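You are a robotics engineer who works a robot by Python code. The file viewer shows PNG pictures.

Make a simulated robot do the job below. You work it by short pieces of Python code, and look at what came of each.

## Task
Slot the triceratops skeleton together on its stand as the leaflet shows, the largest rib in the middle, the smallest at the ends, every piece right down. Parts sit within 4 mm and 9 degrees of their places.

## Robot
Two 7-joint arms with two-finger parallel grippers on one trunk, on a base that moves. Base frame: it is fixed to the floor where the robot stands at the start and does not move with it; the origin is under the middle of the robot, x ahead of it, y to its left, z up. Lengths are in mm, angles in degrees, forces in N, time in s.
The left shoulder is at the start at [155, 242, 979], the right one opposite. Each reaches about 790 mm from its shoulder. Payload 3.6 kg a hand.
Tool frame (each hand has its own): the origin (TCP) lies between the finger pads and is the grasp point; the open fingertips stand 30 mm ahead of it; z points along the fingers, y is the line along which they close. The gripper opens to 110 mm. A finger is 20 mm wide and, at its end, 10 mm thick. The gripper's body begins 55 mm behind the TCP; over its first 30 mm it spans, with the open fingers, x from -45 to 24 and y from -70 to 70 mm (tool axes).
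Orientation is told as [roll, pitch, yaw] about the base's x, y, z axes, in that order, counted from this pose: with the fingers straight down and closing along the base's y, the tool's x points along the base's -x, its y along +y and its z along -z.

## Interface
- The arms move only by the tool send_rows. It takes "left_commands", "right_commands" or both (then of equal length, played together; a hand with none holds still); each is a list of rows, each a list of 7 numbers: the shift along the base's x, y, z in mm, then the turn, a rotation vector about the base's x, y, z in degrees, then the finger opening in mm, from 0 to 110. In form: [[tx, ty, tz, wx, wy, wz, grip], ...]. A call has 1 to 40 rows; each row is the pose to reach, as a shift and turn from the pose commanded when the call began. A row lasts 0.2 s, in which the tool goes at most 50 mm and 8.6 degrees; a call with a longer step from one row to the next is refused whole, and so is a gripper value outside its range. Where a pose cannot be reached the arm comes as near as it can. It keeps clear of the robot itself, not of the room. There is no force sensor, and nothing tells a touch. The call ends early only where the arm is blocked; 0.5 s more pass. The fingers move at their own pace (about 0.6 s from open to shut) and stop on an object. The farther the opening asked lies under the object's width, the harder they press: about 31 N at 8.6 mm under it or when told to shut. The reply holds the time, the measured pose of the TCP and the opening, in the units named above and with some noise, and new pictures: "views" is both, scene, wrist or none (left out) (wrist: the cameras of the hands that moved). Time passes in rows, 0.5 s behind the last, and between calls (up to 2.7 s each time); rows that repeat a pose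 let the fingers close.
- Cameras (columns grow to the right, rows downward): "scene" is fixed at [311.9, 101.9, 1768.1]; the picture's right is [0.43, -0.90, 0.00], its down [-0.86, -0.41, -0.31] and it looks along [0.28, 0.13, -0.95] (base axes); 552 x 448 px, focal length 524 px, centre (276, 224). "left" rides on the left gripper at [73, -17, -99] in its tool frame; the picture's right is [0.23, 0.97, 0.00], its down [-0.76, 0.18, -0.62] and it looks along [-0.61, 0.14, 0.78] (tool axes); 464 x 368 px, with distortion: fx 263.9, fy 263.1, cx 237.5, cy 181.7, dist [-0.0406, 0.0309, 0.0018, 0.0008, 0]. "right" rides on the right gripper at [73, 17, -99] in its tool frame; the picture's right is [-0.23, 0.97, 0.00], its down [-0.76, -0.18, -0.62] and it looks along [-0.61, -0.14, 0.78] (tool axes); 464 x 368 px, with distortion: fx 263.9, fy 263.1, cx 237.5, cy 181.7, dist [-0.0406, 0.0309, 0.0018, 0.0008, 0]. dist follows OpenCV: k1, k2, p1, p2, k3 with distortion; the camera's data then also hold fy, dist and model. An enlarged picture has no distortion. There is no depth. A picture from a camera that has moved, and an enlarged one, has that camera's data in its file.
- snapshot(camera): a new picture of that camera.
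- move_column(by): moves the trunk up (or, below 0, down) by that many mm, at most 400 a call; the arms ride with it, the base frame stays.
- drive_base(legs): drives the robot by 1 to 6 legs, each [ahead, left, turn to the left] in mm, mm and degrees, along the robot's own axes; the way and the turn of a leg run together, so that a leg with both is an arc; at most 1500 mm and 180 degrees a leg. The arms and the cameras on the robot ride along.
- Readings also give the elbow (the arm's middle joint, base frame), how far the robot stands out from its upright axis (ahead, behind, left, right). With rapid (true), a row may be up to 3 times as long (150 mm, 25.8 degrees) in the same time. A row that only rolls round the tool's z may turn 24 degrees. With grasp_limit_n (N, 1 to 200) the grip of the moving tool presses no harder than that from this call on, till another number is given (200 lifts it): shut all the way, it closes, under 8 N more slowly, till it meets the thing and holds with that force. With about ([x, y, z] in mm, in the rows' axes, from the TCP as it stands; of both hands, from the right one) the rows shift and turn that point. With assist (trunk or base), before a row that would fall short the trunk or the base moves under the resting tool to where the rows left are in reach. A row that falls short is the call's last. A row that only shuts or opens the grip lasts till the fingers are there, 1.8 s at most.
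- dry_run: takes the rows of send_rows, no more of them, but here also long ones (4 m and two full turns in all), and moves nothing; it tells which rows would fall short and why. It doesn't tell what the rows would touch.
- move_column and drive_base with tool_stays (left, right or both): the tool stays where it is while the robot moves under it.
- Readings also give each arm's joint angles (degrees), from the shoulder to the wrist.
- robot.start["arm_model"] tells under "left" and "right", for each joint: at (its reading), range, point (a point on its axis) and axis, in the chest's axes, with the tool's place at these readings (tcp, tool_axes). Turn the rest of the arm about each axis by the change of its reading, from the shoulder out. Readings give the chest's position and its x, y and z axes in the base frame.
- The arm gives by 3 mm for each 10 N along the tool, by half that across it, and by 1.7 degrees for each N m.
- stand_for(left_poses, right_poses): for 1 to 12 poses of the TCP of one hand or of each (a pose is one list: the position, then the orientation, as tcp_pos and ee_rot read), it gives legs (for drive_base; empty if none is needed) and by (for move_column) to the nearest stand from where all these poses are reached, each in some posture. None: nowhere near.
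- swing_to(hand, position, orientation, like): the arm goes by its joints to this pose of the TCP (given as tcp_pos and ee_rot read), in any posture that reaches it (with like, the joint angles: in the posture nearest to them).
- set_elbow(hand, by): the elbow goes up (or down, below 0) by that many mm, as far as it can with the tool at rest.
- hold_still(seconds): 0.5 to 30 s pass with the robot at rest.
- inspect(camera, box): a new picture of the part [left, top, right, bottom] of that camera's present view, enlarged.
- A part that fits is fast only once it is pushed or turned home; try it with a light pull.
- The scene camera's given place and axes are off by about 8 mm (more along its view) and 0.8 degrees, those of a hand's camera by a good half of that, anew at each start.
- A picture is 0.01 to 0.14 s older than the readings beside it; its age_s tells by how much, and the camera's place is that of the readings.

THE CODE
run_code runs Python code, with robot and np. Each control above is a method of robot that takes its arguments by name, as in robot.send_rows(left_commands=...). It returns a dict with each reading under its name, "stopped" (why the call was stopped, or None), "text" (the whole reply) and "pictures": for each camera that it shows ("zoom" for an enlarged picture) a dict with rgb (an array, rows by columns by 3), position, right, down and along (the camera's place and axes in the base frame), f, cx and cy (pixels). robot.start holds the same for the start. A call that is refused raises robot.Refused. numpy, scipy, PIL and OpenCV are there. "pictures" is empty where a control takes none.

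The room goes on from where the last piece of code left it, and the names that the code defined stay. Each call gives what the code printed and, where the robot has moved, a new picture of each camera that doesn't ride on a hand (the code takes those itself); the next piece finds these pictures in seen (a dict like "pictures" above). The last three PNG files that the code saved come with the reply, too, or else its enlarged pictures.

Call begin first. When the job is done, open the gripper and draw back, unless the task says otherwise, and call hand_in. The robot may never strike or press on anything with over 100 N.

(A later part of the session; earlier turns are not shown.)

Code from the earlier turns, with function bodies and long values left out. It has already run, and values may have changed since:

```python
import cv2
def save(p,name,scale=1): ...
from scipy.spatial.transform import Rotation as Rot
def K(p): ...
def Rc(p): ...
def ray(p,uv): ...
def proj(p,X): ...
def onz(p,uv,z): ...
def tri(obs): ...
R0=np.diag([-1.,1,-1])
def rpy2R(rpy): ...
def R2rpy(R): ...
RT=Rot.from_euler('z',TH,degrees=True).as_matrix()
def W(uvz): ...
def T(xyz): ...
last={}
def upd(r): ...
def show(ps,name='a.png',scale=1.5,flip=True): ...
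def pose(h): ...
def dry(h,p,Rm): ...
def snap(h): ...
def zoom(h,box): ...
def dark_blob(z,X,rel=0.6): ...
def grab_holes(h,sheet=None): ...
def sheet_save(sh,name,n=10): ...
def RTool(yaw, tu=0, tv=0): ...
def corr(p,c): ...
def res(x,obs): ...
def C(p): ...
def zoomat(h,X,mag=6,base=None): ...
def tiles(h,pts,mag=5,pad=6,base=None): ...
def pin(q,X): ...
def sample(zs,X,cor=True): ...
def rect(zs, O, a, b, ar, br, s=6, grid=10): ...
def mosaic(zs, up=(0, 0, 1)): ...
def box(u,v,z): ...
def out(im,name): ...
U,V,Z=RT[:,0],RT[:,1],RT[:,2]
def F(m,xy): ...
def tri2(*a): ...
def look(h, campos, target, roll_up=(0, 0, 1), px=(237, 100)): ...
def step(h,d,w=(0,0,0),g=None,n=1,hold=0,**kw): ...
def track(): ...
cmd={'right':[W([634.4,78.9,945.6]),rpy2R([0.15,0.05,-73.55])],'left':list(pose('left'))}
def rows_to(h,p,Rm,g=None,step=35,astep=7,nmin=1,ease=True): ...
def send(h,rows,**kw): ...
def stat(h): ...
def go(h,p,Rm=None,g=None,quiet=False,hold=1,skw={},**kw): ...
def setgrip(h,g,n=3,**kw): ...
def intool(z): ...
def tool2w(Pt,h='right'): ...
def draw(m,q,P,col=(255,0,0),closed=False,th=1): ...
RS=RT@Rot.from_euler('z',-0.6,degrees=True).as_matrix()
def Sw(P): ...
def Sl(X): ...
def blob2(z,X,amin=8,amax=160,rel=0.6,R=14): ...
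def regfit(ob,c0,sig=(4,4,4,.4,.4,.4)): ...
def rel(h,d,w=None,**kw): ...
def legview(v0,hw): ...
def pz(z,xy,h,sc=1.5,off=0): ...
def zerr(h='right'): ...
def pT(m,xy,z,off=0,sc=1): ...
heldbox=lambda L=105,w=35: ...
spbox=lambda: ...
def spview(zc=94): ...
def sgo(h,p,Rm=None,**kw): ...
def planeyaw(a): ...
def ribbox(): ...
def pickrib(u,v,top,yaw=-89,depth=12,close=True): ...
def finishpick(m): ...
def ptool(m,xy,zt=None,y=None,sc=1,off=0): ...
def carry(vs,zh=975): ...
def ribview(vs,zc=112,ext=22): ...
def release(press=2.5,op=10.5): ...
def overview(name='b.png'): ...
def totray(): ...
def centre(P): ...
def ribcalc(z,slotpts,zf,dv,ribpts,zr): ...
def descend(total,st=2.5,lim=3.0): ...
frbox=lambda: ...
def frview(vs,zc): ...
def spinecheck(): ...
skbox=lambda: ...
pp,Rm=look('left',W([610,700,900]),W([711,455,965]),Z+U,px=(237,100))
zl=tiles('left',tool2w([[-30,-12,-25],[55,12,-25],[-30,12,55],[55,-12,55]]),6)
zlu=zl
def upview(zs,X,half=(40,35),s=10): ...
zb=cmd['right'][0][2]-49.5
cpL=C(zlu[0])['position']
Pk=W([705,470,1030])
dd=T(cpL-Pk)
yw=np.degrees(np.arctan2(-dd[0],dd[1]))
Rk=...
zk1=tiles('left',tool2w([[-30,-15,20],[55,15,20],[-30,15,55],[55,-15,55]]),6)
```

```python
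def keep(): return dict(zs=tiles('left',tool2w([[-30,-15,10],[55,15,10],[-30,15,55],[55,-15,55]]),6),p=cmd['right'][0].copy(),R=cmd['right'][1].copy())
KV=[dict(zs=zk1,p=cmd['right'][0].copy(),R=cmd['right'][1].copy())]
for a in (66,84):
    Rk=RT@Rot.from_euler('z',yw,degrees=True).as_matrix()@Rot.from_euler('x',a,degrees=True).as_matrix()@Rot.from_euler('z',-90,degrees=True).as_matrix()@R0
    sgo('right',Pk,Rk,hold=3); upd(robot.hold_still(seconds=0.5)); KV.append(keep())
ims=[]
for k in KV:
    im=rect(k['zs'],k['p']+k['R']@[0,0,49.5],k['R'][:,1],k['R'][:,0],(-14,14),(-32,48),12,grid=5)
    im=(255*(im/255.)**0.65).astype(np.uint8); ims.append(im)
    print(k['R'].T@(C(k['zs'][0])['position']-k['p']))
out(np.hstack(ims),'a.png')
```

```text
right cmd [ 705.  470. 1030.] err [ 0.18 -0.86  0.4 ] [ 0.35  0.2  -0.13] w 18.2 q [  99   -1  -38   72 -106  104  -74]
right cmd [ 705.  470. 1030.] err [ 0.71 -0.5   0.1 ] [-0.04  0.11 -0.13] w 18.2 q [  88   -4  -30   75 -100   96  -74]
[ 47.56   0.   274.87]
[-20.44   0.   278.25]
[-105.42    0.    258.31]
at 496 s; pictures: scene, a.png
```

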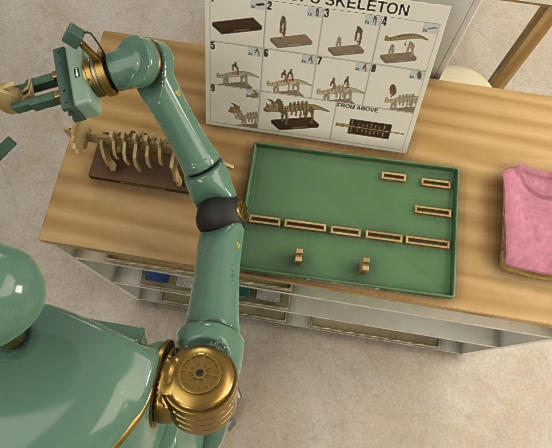

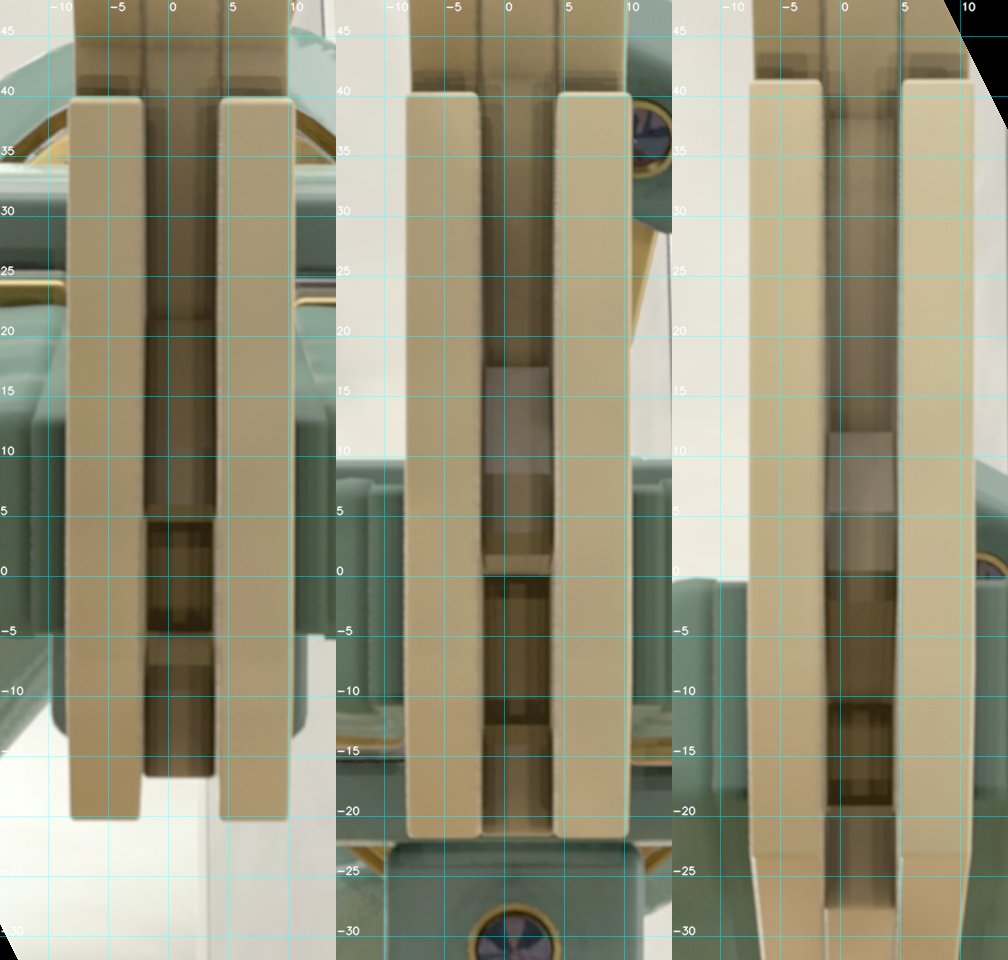

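```python
sgo('right',Sw([0,68,236]),RTool(-90.6,0.2,0),hold=2)
for up in (Z+U,Z+0.5*U,Z):
    pp,Rm=look('left',W([713,745,915]),W([711,455,915]),up,px=(237,100))
    d=dry('left',pp,Rm); print(T(pp),T(Rm[:,2]),d[:60])
    if 'every row' in d: break
sgo('left',pp,Rm,hold=3)
upd(robot.hold_still(seconds=0.5))
mh=mosaic(tiles('right',Sw([[a,b,c] for a in(-42,42) for b in(30,125) for c in(100,200)]),4)); print(mh['rgb'].shape); show([mh],'b.png',1)
show([snap('left')],'a.png',1.5,flip=False)
```

```text
right cmd [ 711.71  460.4  1040.  ] err [ 0.72 -1.65  0.1 ] [ 0.1  0.3 -0.1] w 18.2 q [ 143  -17  -86   38 -121  140  -82]
[682.97 625.77 897.62] [ 0.3  -0.93  0.19] every row is in reach
left cmd [682.97 625.77 897.62] err [ 0.04 -0.51 -1.02] [0.07 0.17 0.12] w 110.0 q [ -46  101   42  109   13   65 -102]
(816, 806, 3)
at 502 s; pictures: scene, b.png, a.png
```

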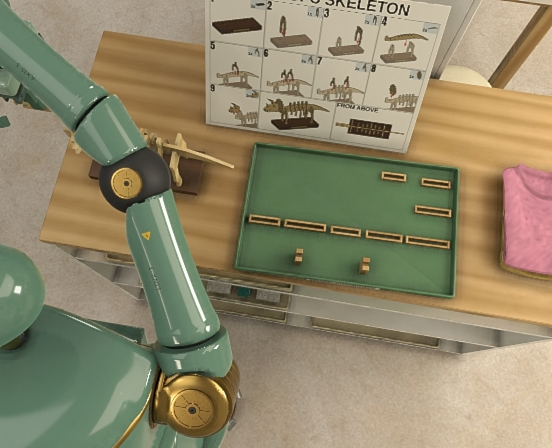

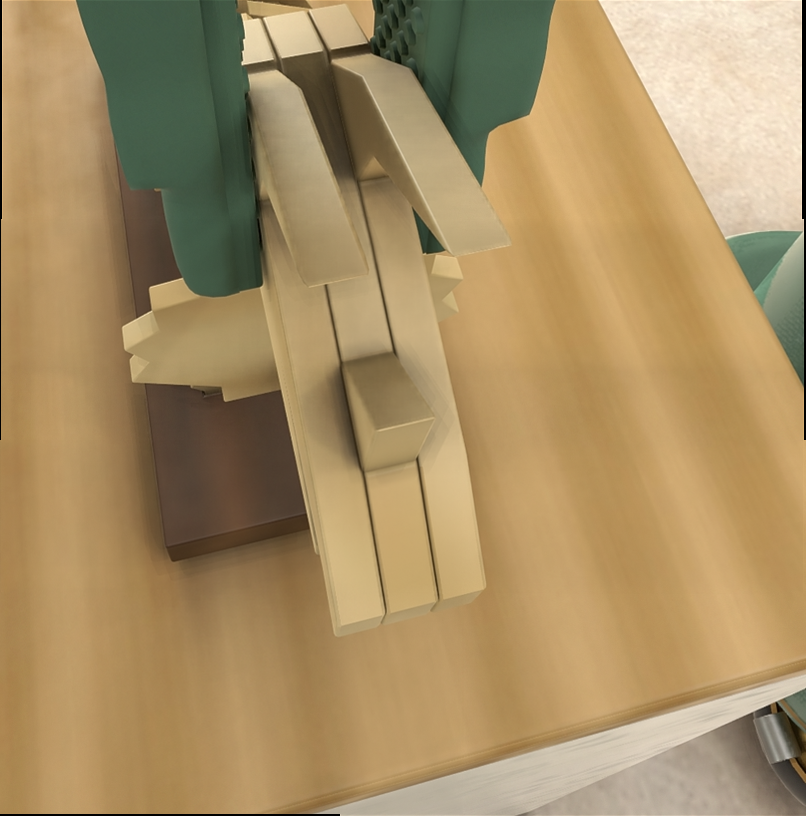

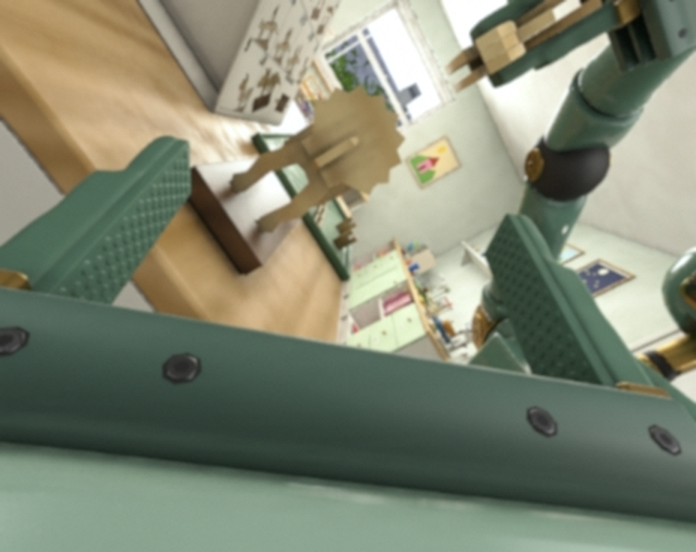

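```python
sgo('right',Sw([-31,69,215]),step=15,quiet=True)
sgo('right',Sw([-31,69,171]),step=10,hold=2)
upd(robot.hold_still(seconds=0.5))
z=zoomat('right',Sw([-3,55,112]),5); show([z],'b.png',2)
mh=mosaic(tiles('right',tool2w([[-28,-14,8],[-28,14,8],[55,14,40],[55,-14,40],[36,-14,-22]]),4)); show([mh],'a.png',1)
```

```text
right cmd [680.72 461.72 975.  ] err [ 0.78 -1.74  0.6 ] [0.1 0.1 0.1] w 18.2 q [ 131   -9  -78   64 -125  132  -61]
at 506 s; pictures: scene, b.png, a.png
```

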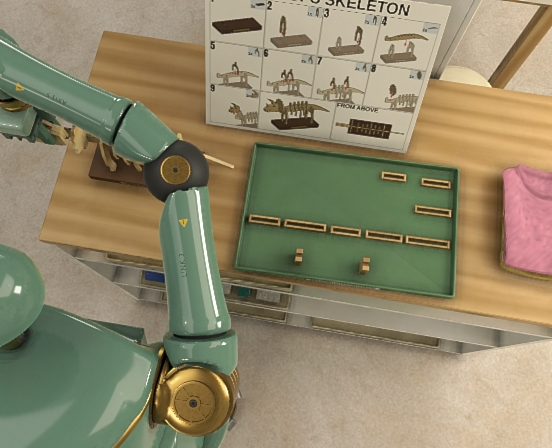

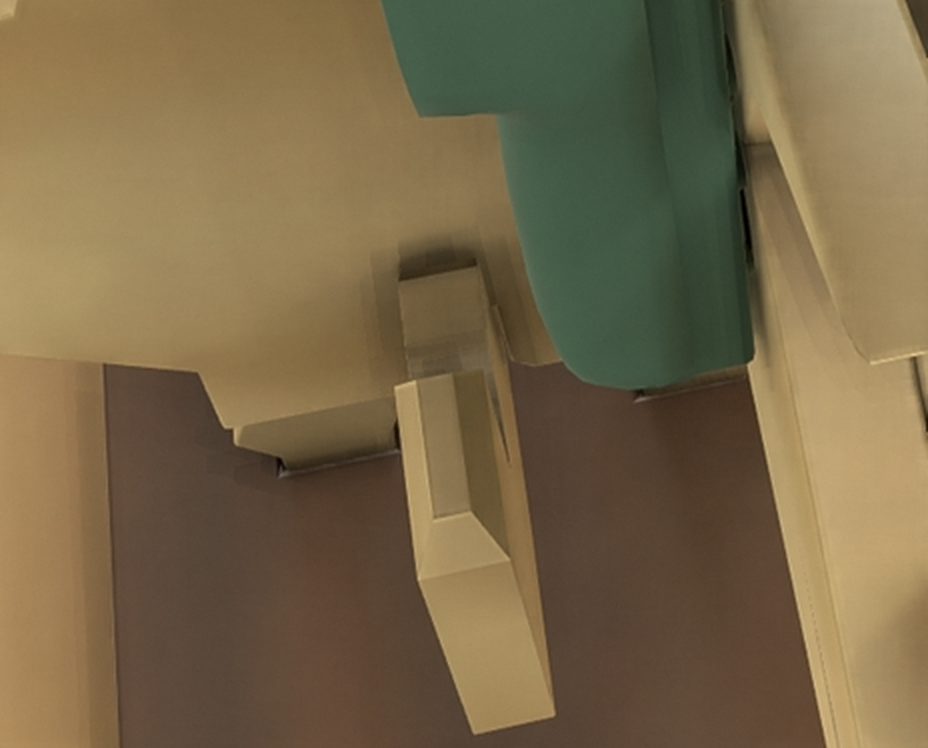

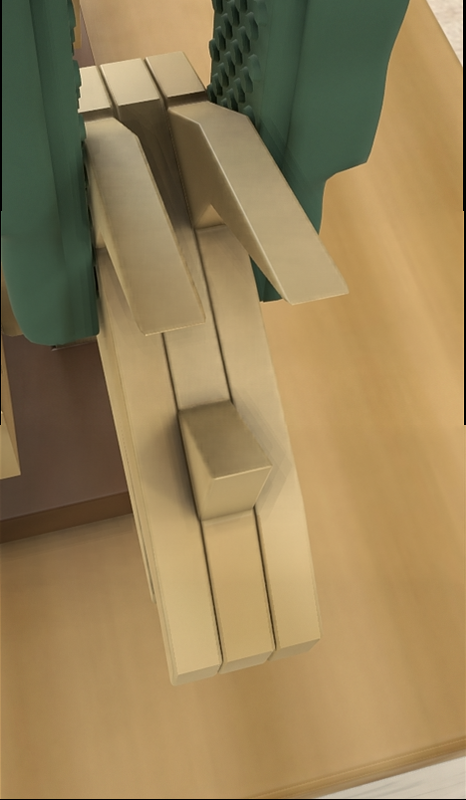

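```python
zt=cmd['right'][0][2]+0.3-(804+114)
Pp=np.array([ptool(z,xy,zt,sc=2) for xy in [(417,379),(453,374),(434,519),(470,511)]]); print(Pp,Pp.mean(0))
Sk=np.array([ptool(mh,xy,zz_) for xy,zz_ in [((99,65),10.2),((143,57),10.2),((184,51),10.2),((140,334),-22.5),((347,293),-22.5),((177,673),34),((320,639),34)]]); print(Sk)
xs=((Sk[0,0]+Sk[1,0])/2+17.1+ (Sk[3,0]+Sk[4,0])/2-58.4+17.1)/2; ys=(Sk[0,1]+Sk[1,1])/2
dt=Pp.mean(0)[:2]-[xs,ys]; print(xs,ys,dt)
assert abs(dt[0])<5 and abs(dt[1]-31)<4
go('right',cmd['right'][0]+cmd['right'][1]@[dt[0],dt[1],0],step=8,hold=2)
def skview(zc=114):
    zl=tiles('left',Sw([[a,60,c] for a in(-18,18) for c in(zc-22,zc+22)]),6)
    out(rect(zl,Sw([0,62,0]),-RS[:,0],Z,(-25,25),(zc-26,zc+26),14,grid=5),'a.png')
    mh=mosaic(tiles('right',tool2w([[-45,-35,8],[-45,35,8],[55,14,40],[55,-14,40]]),3)); show([mh],'b.png',1); return mh
mh2=skview()
```

```text
[[-10.4   29.03  57.3 ]
 [-10.22  26.7   57.3 ]
 [ -0.46  29.07  57.3 ]
 [ -0.48  26.79  57.3 ]] [-5.39 27.9  57.3 ]
[[-23.58   1.7   10.2 ]
 [-23.66  -4.66  10.2 ]
 [-23.45 -10.59  10.2 ]
 [ 34.98   7.78 -22.5 ]
 [ 35.23  -9.95 -22.5 ]
 [ 49.81   7.79  34.  ]
 [ 50.14  -9.48  34.  ]]
-6.355637262162162 -1.482193546357088 [ 0.97 29.38]
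right cmd [710.11 462.38 975.  ] err [ 1.55 -1.63 -0.6 ] [ 0.1 -0.   0.2] w 18.2 q [ 132  -12  -80   54 -126  133  -69]
at 508 s; pictures: scene, a.png, b.png
```

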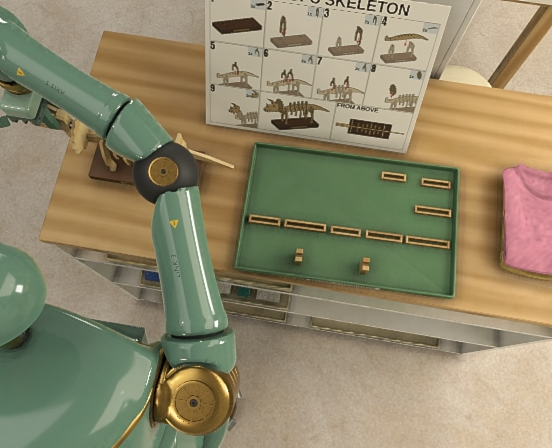

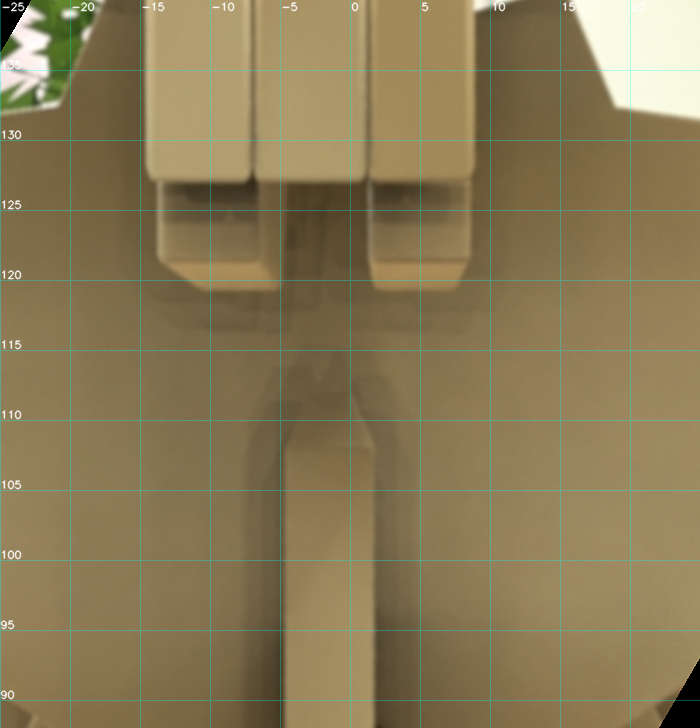

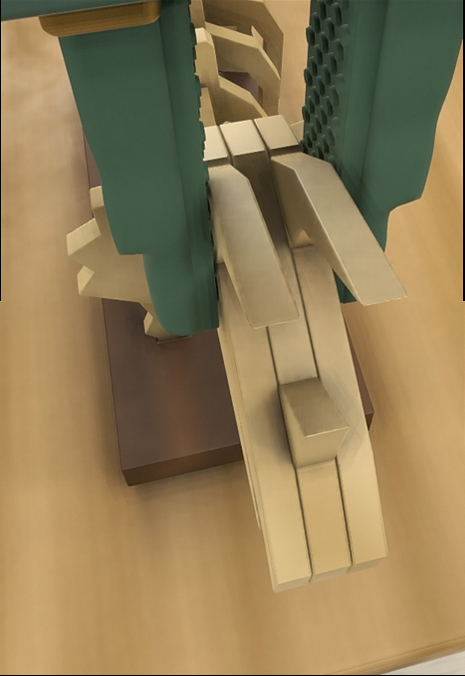

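```python
rel('right',[-0.1,0,-2],[0,0,0.4],step=2,hold=1)
pL=snap('left'); Xf=Sw([-33,37,98]); c=proj(C(pL),Xf)[0]; bxf=[c[0]-39,c[1]-31,c[0]+39,c[1]+31]
zf0=zoom('left',bxf)
def frill_img(): 
    z=zoom('left',bxf); z.update({k:zf0[k] for k in('position','right','down','along')})
    return rect([z],Sw([0,37,0]),-RS[:,0],Z,(18,48),(82,116),10,grid=0)
f0=frill_img()
def tip():
    f=frill_img(); g0=cv2.cvtColor(f0,cv2.COLOR_RGB2GRAY).astype(np.float32); g=cv2.cvtColor(f,cv2.COLOR_RGB2GRAY).astype(np.float32)
    r=cv2.matchTemplate(g,g0[40:-40,40:-40],cv2.TM_CCOEFF_NORMED); y,x=np.unravel_index(r.argmax(),r.shape); return (x-40)/10,-(y-40)/10
out(f0,'c.png')
done=2
while done<34:
    rel('right',[0,0,-2],step=1.5,quiet=True); done+=2; t_=tip(); print(done,round(zerr(),1),t_)
    if t_[1]<-0.4 or zerr()>2.5: break
mh2=skview(92)
```

```text
right cmd [710.01 462.38 973.  ] err [ 1.29 -2.15  0.5 ] [ 0.1 -0.   0.1] w 18.2 q [ 132  -12  -80   54 -126  133  -69]
4 0.5 (np.float64(0.0), np.float64(0.0))
6 1.1 (np.float64(0.0), np.float64(0.0))
8 -0.2 (np.float64(0.0), np.float64(0.0))
10 1.0 (np.float64(0.0), np.float64(0.0))
12 0.5 (np.float64(0.0), np.float64(0.0))
14 0.5 (np.float64(0.0), np.float64(0.0))
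16 1.1 (np.float64(0.0), np.float64(0.0))
18 0.5 (np.float64(0.0), np.float64(0.0))
20 -0.5 (np.float64(0.0), np.float64(0.0))
22 -0.5 (np.float64(0.0), np.float64(0.0))
24 0.8 (np.float64(0.1), np.float64(-0.1))
26 -0.1 (np.float64(0.1), np.float64(0.0))
28 1.5 (np.float64(0.0), np.float64(0.0))
30 -0.0 (np.float64(-0.2), np.float64(0.1))
32 -0.2 (np.float64(0.1), np.float64(-0.1))
34 1.3 (np.float64(0.1), np.float64(0.0))
at 527 s; pictures: scene, c.png, a.png, b.png
```

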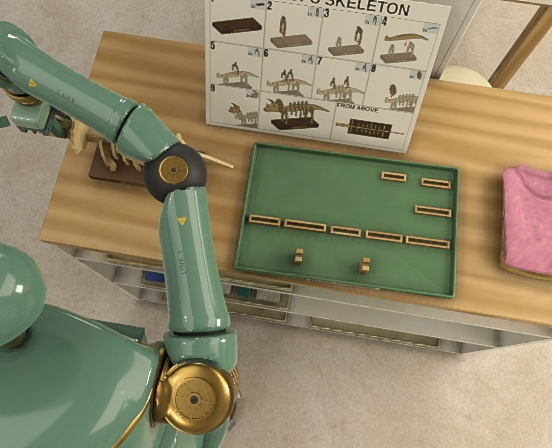

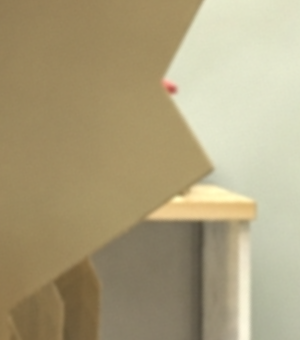

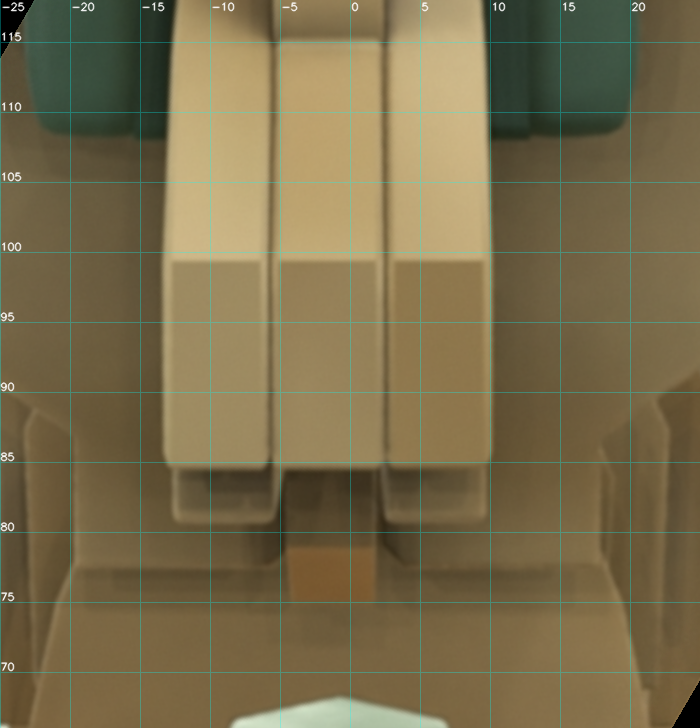

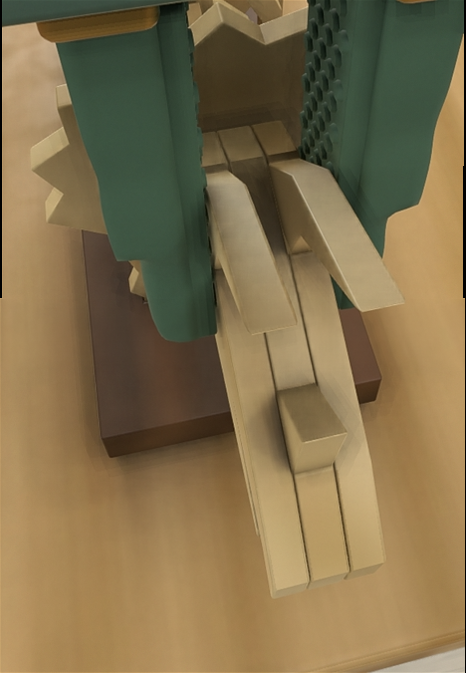

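```python
while done<41:
    rel('right',[0,0,-1.2],step=1.5,quiet=True,hold=2); done+=1.2; t_=tip(); print(round(done,1),round(zerr(),1),t_)
    if t_[1]<-0.25 or zerr()>2.5: break
mh2=skview(92)
```

```text
35.2 -0.1 (np.float64(0.2), np.float64(0.0))
36.4 0.3 (np.float64(0.1), np.float64(0.0))
37.6 -0.3 (np.float64(-0.1), np.float64(0.0))
38.8 -0.0 (np.float64(0.1), np.float64(0.0))
40.0 0.5 (np.float64(0.0), np.float64(-0.1))
41.2 1.3 (np.float64(0.0), np.float64(-0.3))
at 531 s; pictures: scene, a.png, b.png
```

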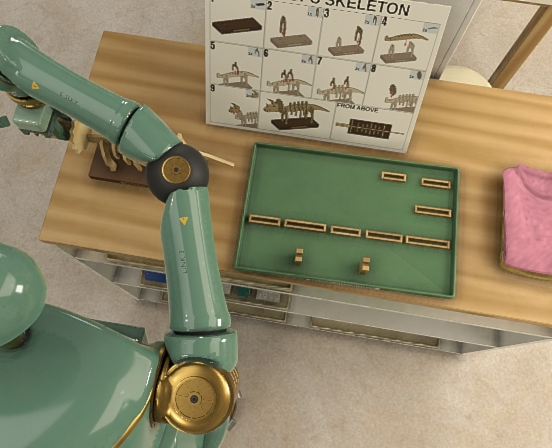

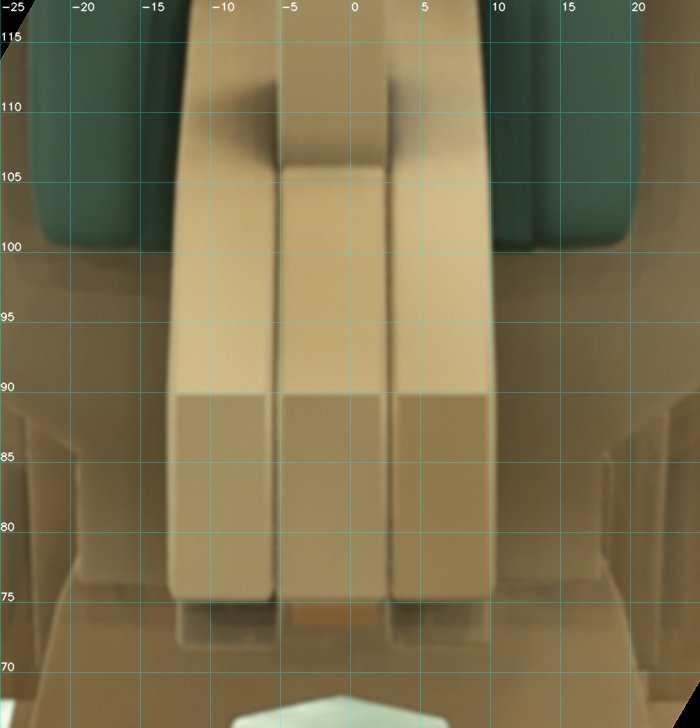

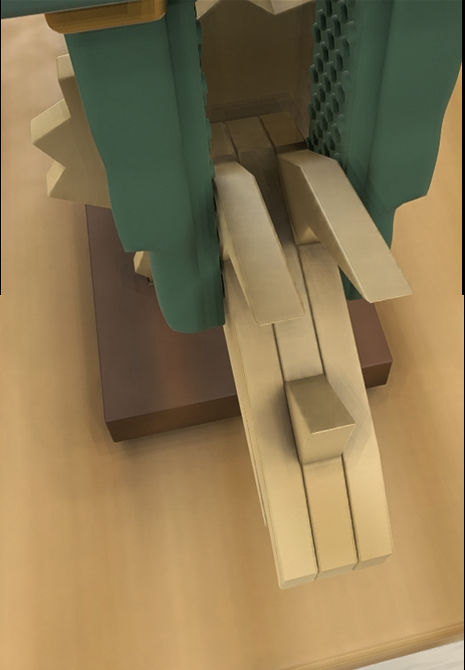

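```python
rel('right',[0,0,1.3],step=1.5,hold=2)
setgrip('right',34,n=4)
rel('right',[0,0,40],step=7,quiet=True)
rel('right',[0,0,55],step=15,quiet=True)
upd(robot.hold_still(seconds=1.0))
zl=tiles('left',Sw([[a,60,c] for a in(-45,45) for c in(60,160)]),6)
out(rect(zl,Sw([0,62,0]),-RS[:,0],Z,(-45,45),(60,160),8,grid=5),'a.png')
mh=mosaic(tiles('right',Sw([[a,b,c] for a in(-42,42) for b in(20,125) for c in(80,150)]),4)); show([mh],'b.png',1)
```

```text
right cmd [710.01 462.38 935.1 ] err [ 0.37 -1.04  0.7 ] [ 0.  -0.   0.1] w 18.2 q [ 126  -10  -80   60 -127  129  -63]
right cmd [710.01 462.38 935.1 ] err [ 0.33 -0.82  0.6 ] [0.  0.1 0.2] w 34.1 q [ 126  -10  -80   60 -127  129  -63]
at 538 s; pictures: scene, a.png, b.png
```

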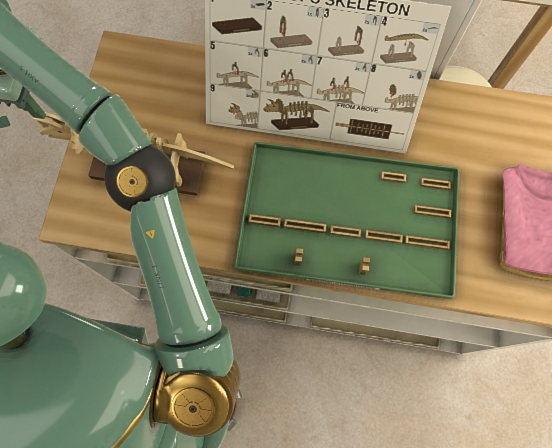

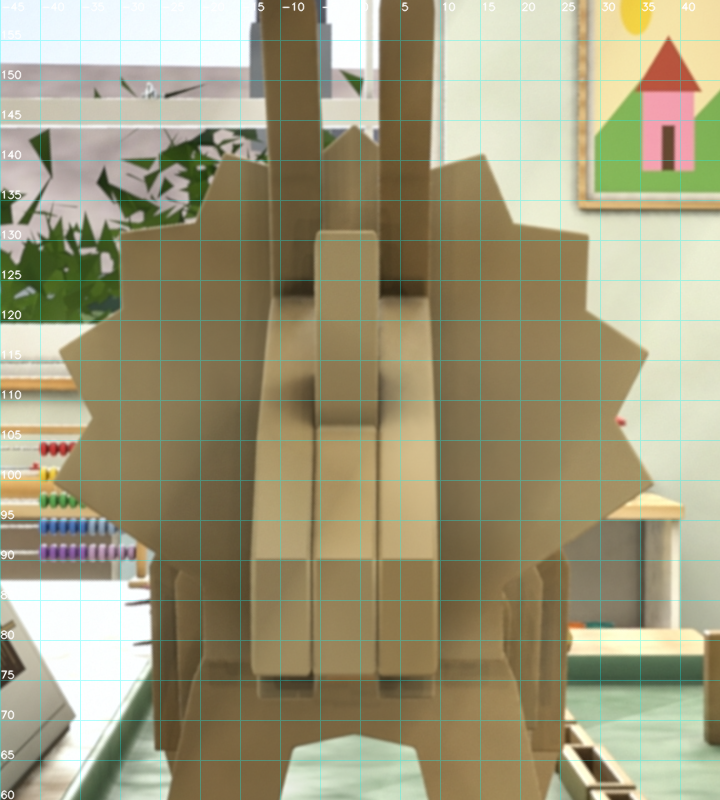

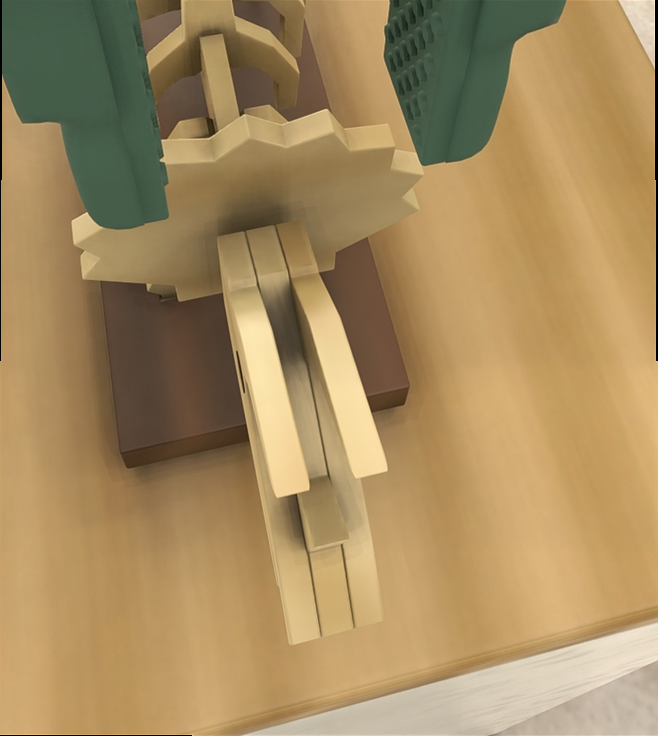

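```python
sgo('right',W([620,380,1035]),RTool(-45),g=110)
pp,Rm=look('right',W([470,350,950]),W([711,345,885]),-Z,px=(237,140))
print(T(pp),T(Rm[:,2]),dry('right',pp+[0,0,50],Rm))
sgo('right',pp+[0,0,50],Rm); sgo('right',pp,Rm,hold=3)
upd(robot.hold_still(seconds=1.0))
zs=tiles('right',Sw([[0,b,c] for b in(135,-245) for c in(-20,165)]),3.2)
out(rect(zs,Sw([-3,0,0]),-RS[:,1],Z,(-140,250),(-30,170),4,grid=10),'a.png')
```

```text
right cmd [ 620.  380. 1035.] err [ 0.66 -0.45  1.1 ] [0.   0.14 0.  ] w 109.7 q [ 139    6  -75   87 -116  138 -100]
[592.89 343.47 933.43] [ 0.72  0.12 -0.69] every row is in reach
right cmd [592.89 343.47 983.43] err [ 0.28 -2.5  -0.53] [-0.05  0.2   0.03] w 109.7 q [ 146   17  -82  134 -139  118 -103]
right cmd [592.89 343.47 933.43] err [ 0.41 -1.71  0.07] [-0.05  0.2   0.03] w 109.7 q [ 141   15  -88  139 -147  118  -97]
at 545 s; pictures: scene, a.png
```

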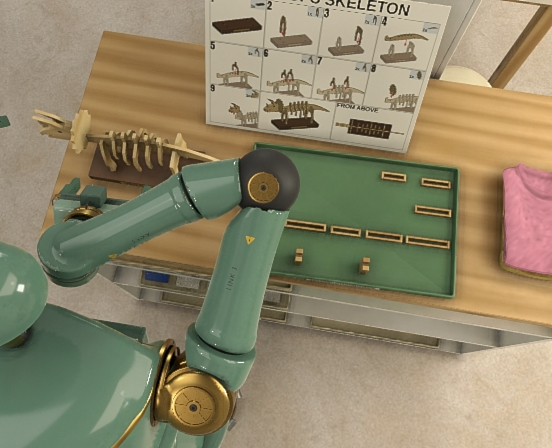

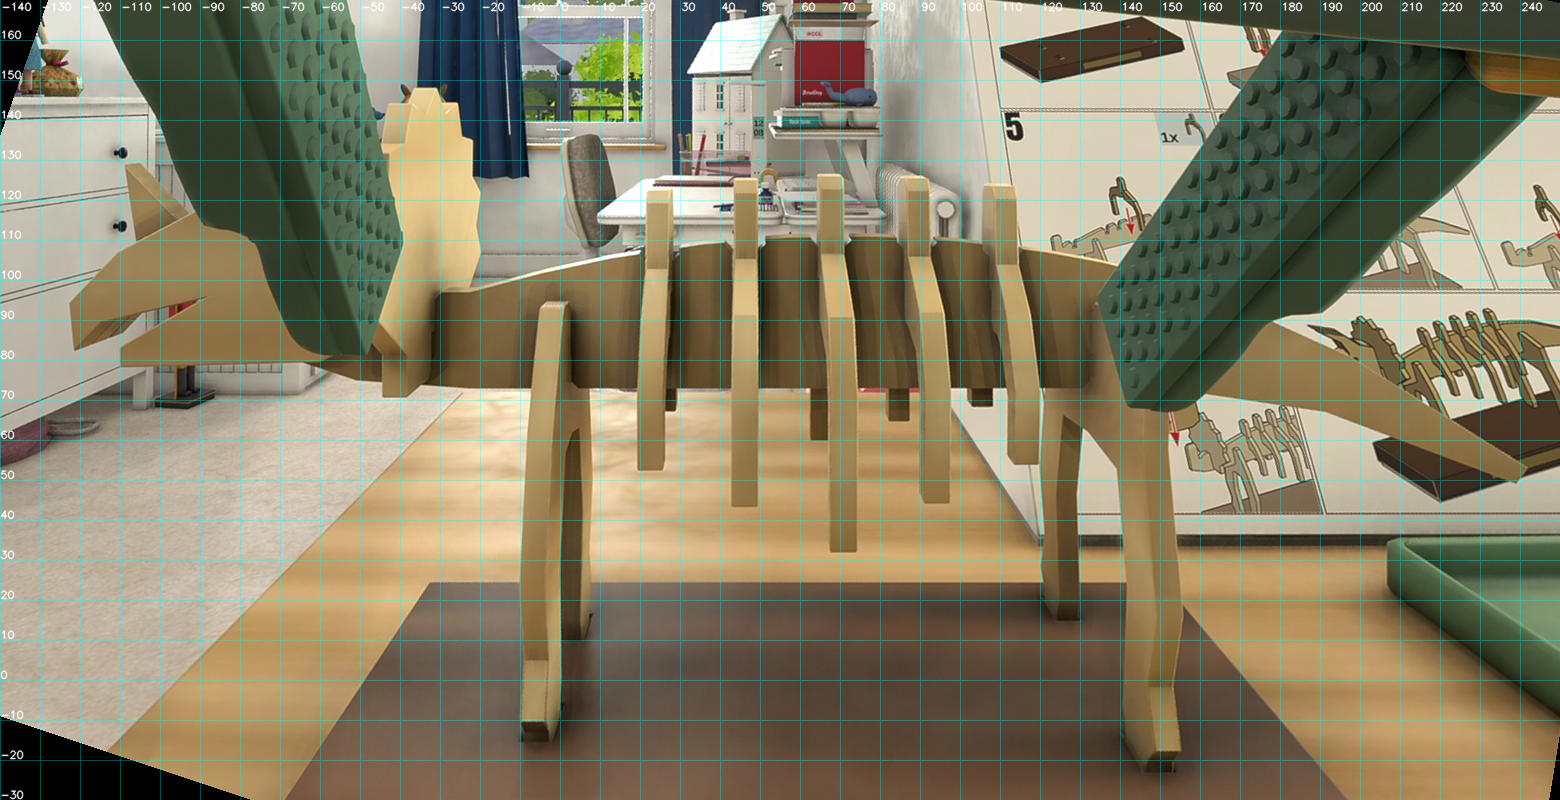

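```python
rel('right',[0,55,5],hold=3)
upd(robot.hold_still(seconds=1.0))
zs=tiles('right',Sw([[0,b,c] for b in(135,-30) for c in(55,165)]),4)
out(rect(zs,Sw([-9,0,0]),-RS[:,1],Z,(-135,30),(55,165),6,grid=10),'a.png')
r=robot.inspect(camera='scene',box=[262,90,332,137]); save(r['pictures']['zoom'],'b.png',1.5)
```

```text
right cmd [593.47 398.47 938.43] err [-0.02 -0.22  0.57] [-0.05  0.2   0.03] w 109.7 q [ 143    4  -89  129 -144  115  -94]
at 548 s; pictures: scene, a.png, b.png
```

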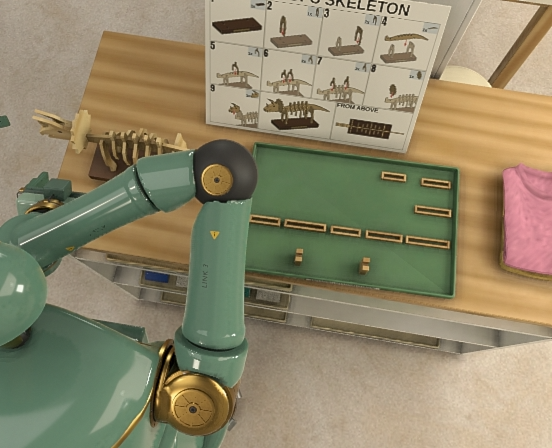

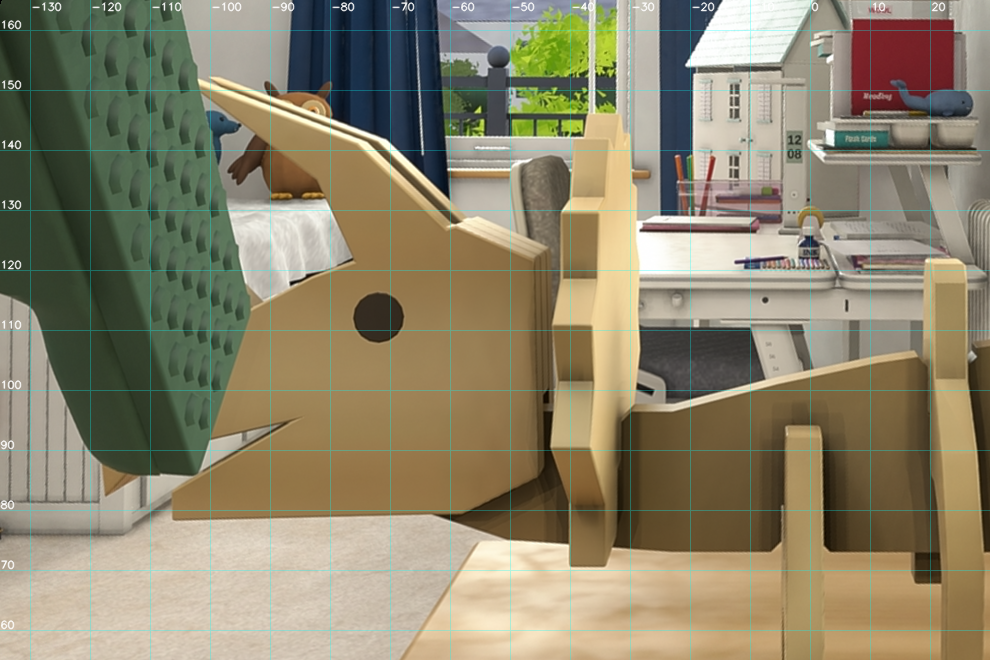

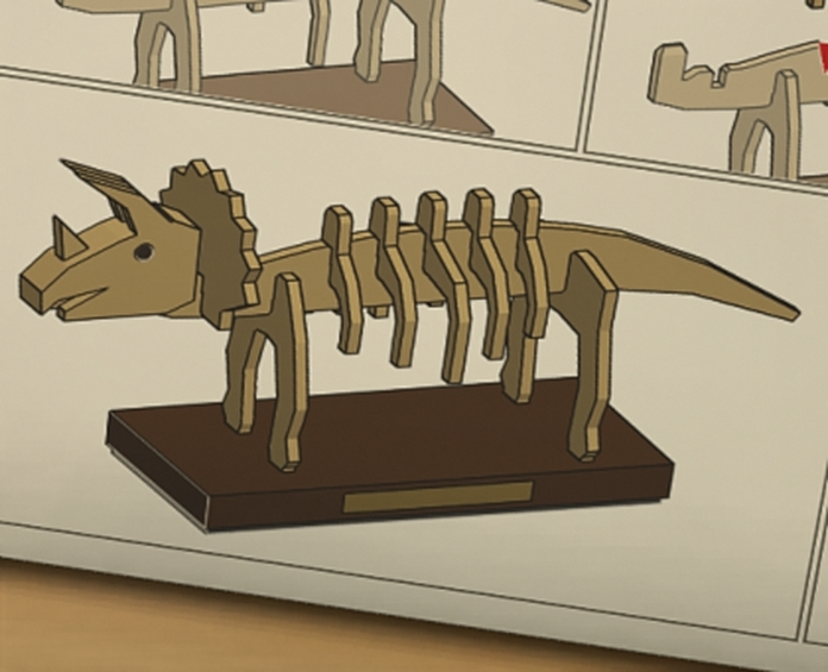

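```python
sgo('right',cmd['right'][0]+W([0,-60,80]))
sgo('right',W([580,20,1030]),RTool(-60),g=110)
sgo('left',cmd['left'][0]+W([-20,70,50]))
upd(robot.hold_still(seconds=4))
r=robot.inspect(camera='scene',box=[20,70,260,230]); save(r['pictures']['zoom'],'a.png',2)
print(last['left_width'],last['right_width'])
```

```text
Traceback (most recent call last):
  File "code107", line 2, in <module>
    sgo('right',cmd['right'][0]+W([0,-60,80]))
    ~~~^^^^^^^^^^^^^^^^^^^^^^^^^^^^^^^^^^^^^^^
  File "code58", line 6, in sgo
    if 'every row' not in d: raise RuntimeError(d)
                             ^^^^^^^^^^^^^^^^^^^^^
RuntimeError: right hand would fall short: row 3, 4, 5 (row 3: the arm would meet the robot's body; short by 14.0 mm and 0.0 degrees; the last pose is in reach with the trunk moved by 50.0 mm; with assist the robot looks for a place from which the rows are in reach)
at 548 s; pictures: scene
```

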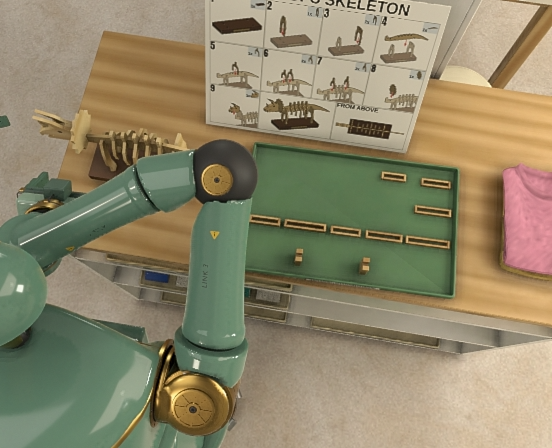

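```python
sgo('right',W([594,343,975]))
sgo('right',W([620,350,1035]),RTool(-45),g=110)
sgo('right',W([600,20,1030]),RTool(-70),g=110)
sgo('left',cmd['left'][0]+W([-20,70,50]))
upd(robot.hold_still(seconds=4))
r=robot.inspect(camera='scene',box=[20,70,260,230]); save(r['pictures']['zoom'],'a.png',2)
print(last['left_width'],last['right_width'])
```

```text
right cmd [594. 343. 975.] err [ 1.38 -0.91  0.4 ] [0.09 0.2  0.18] w 109.7 q [ 146   17  -85  135 -138  114 -100]
right cmd [ 620.  350. 1035.] err [ 1.64 -0.57  1.2 ] [-0.    0.28  0.1 ] w 109.7 q [ 142   12  -78   91 -109  134  -99]
right cmd [ 600.   20. 1030.] err [ 0.21 -2.76 -2.  ] [0.08 0.35 0.2 ] w 109.7 q [ 161   67 -100  110 -123  153 -126]
left cmd [662.97 695.77 947.62] err [-0.4  -1.15 -1.02] [ 0.13  0.2  -0.02] w 110.0 q [-27  87  39 106  -7  72 -80]
110.0 109.7
at 560 s; pictures: scene, a.png
```

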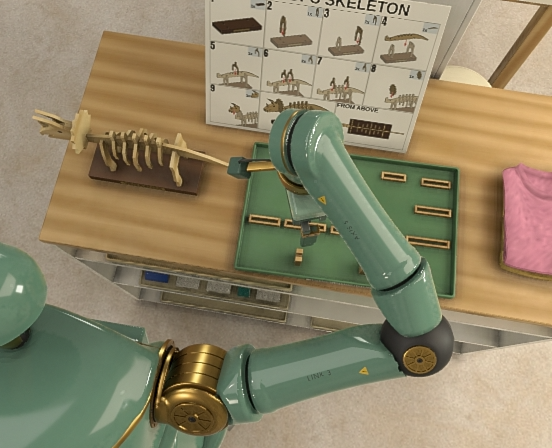

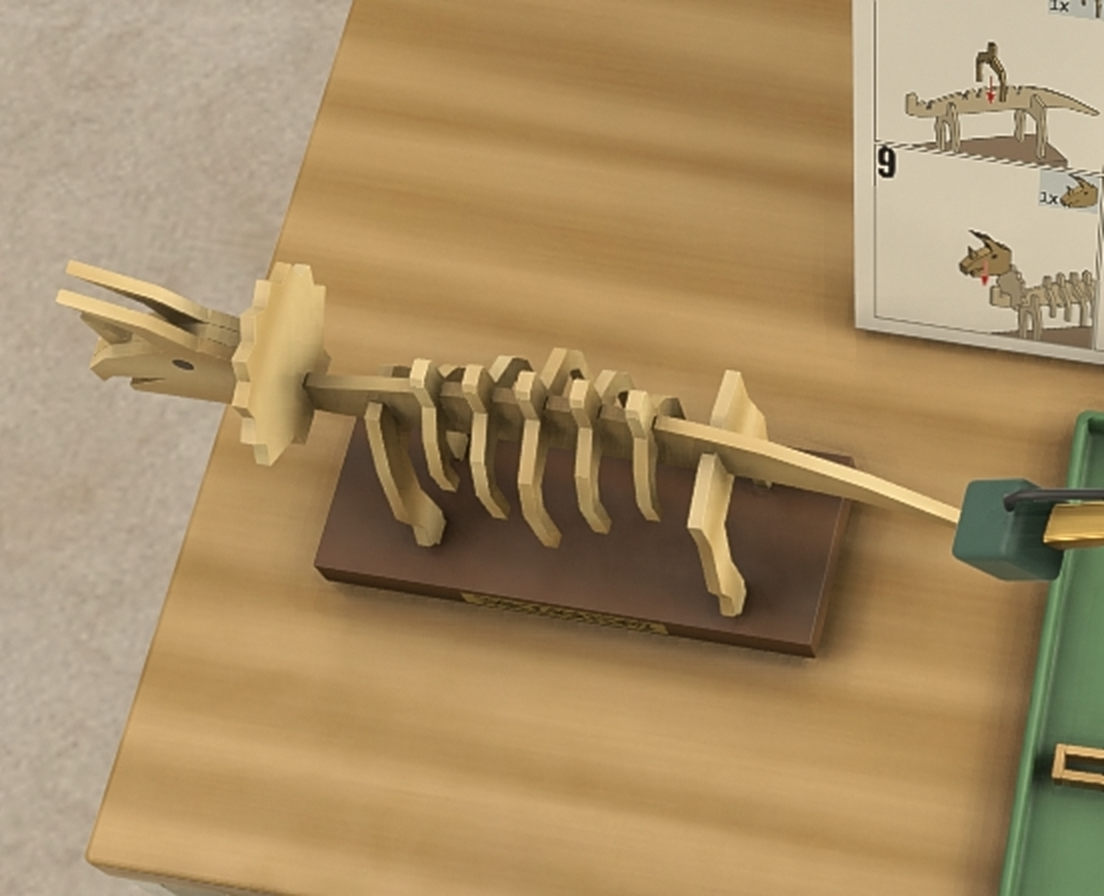

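Request:
hand_in()

```text
Handed in.
```

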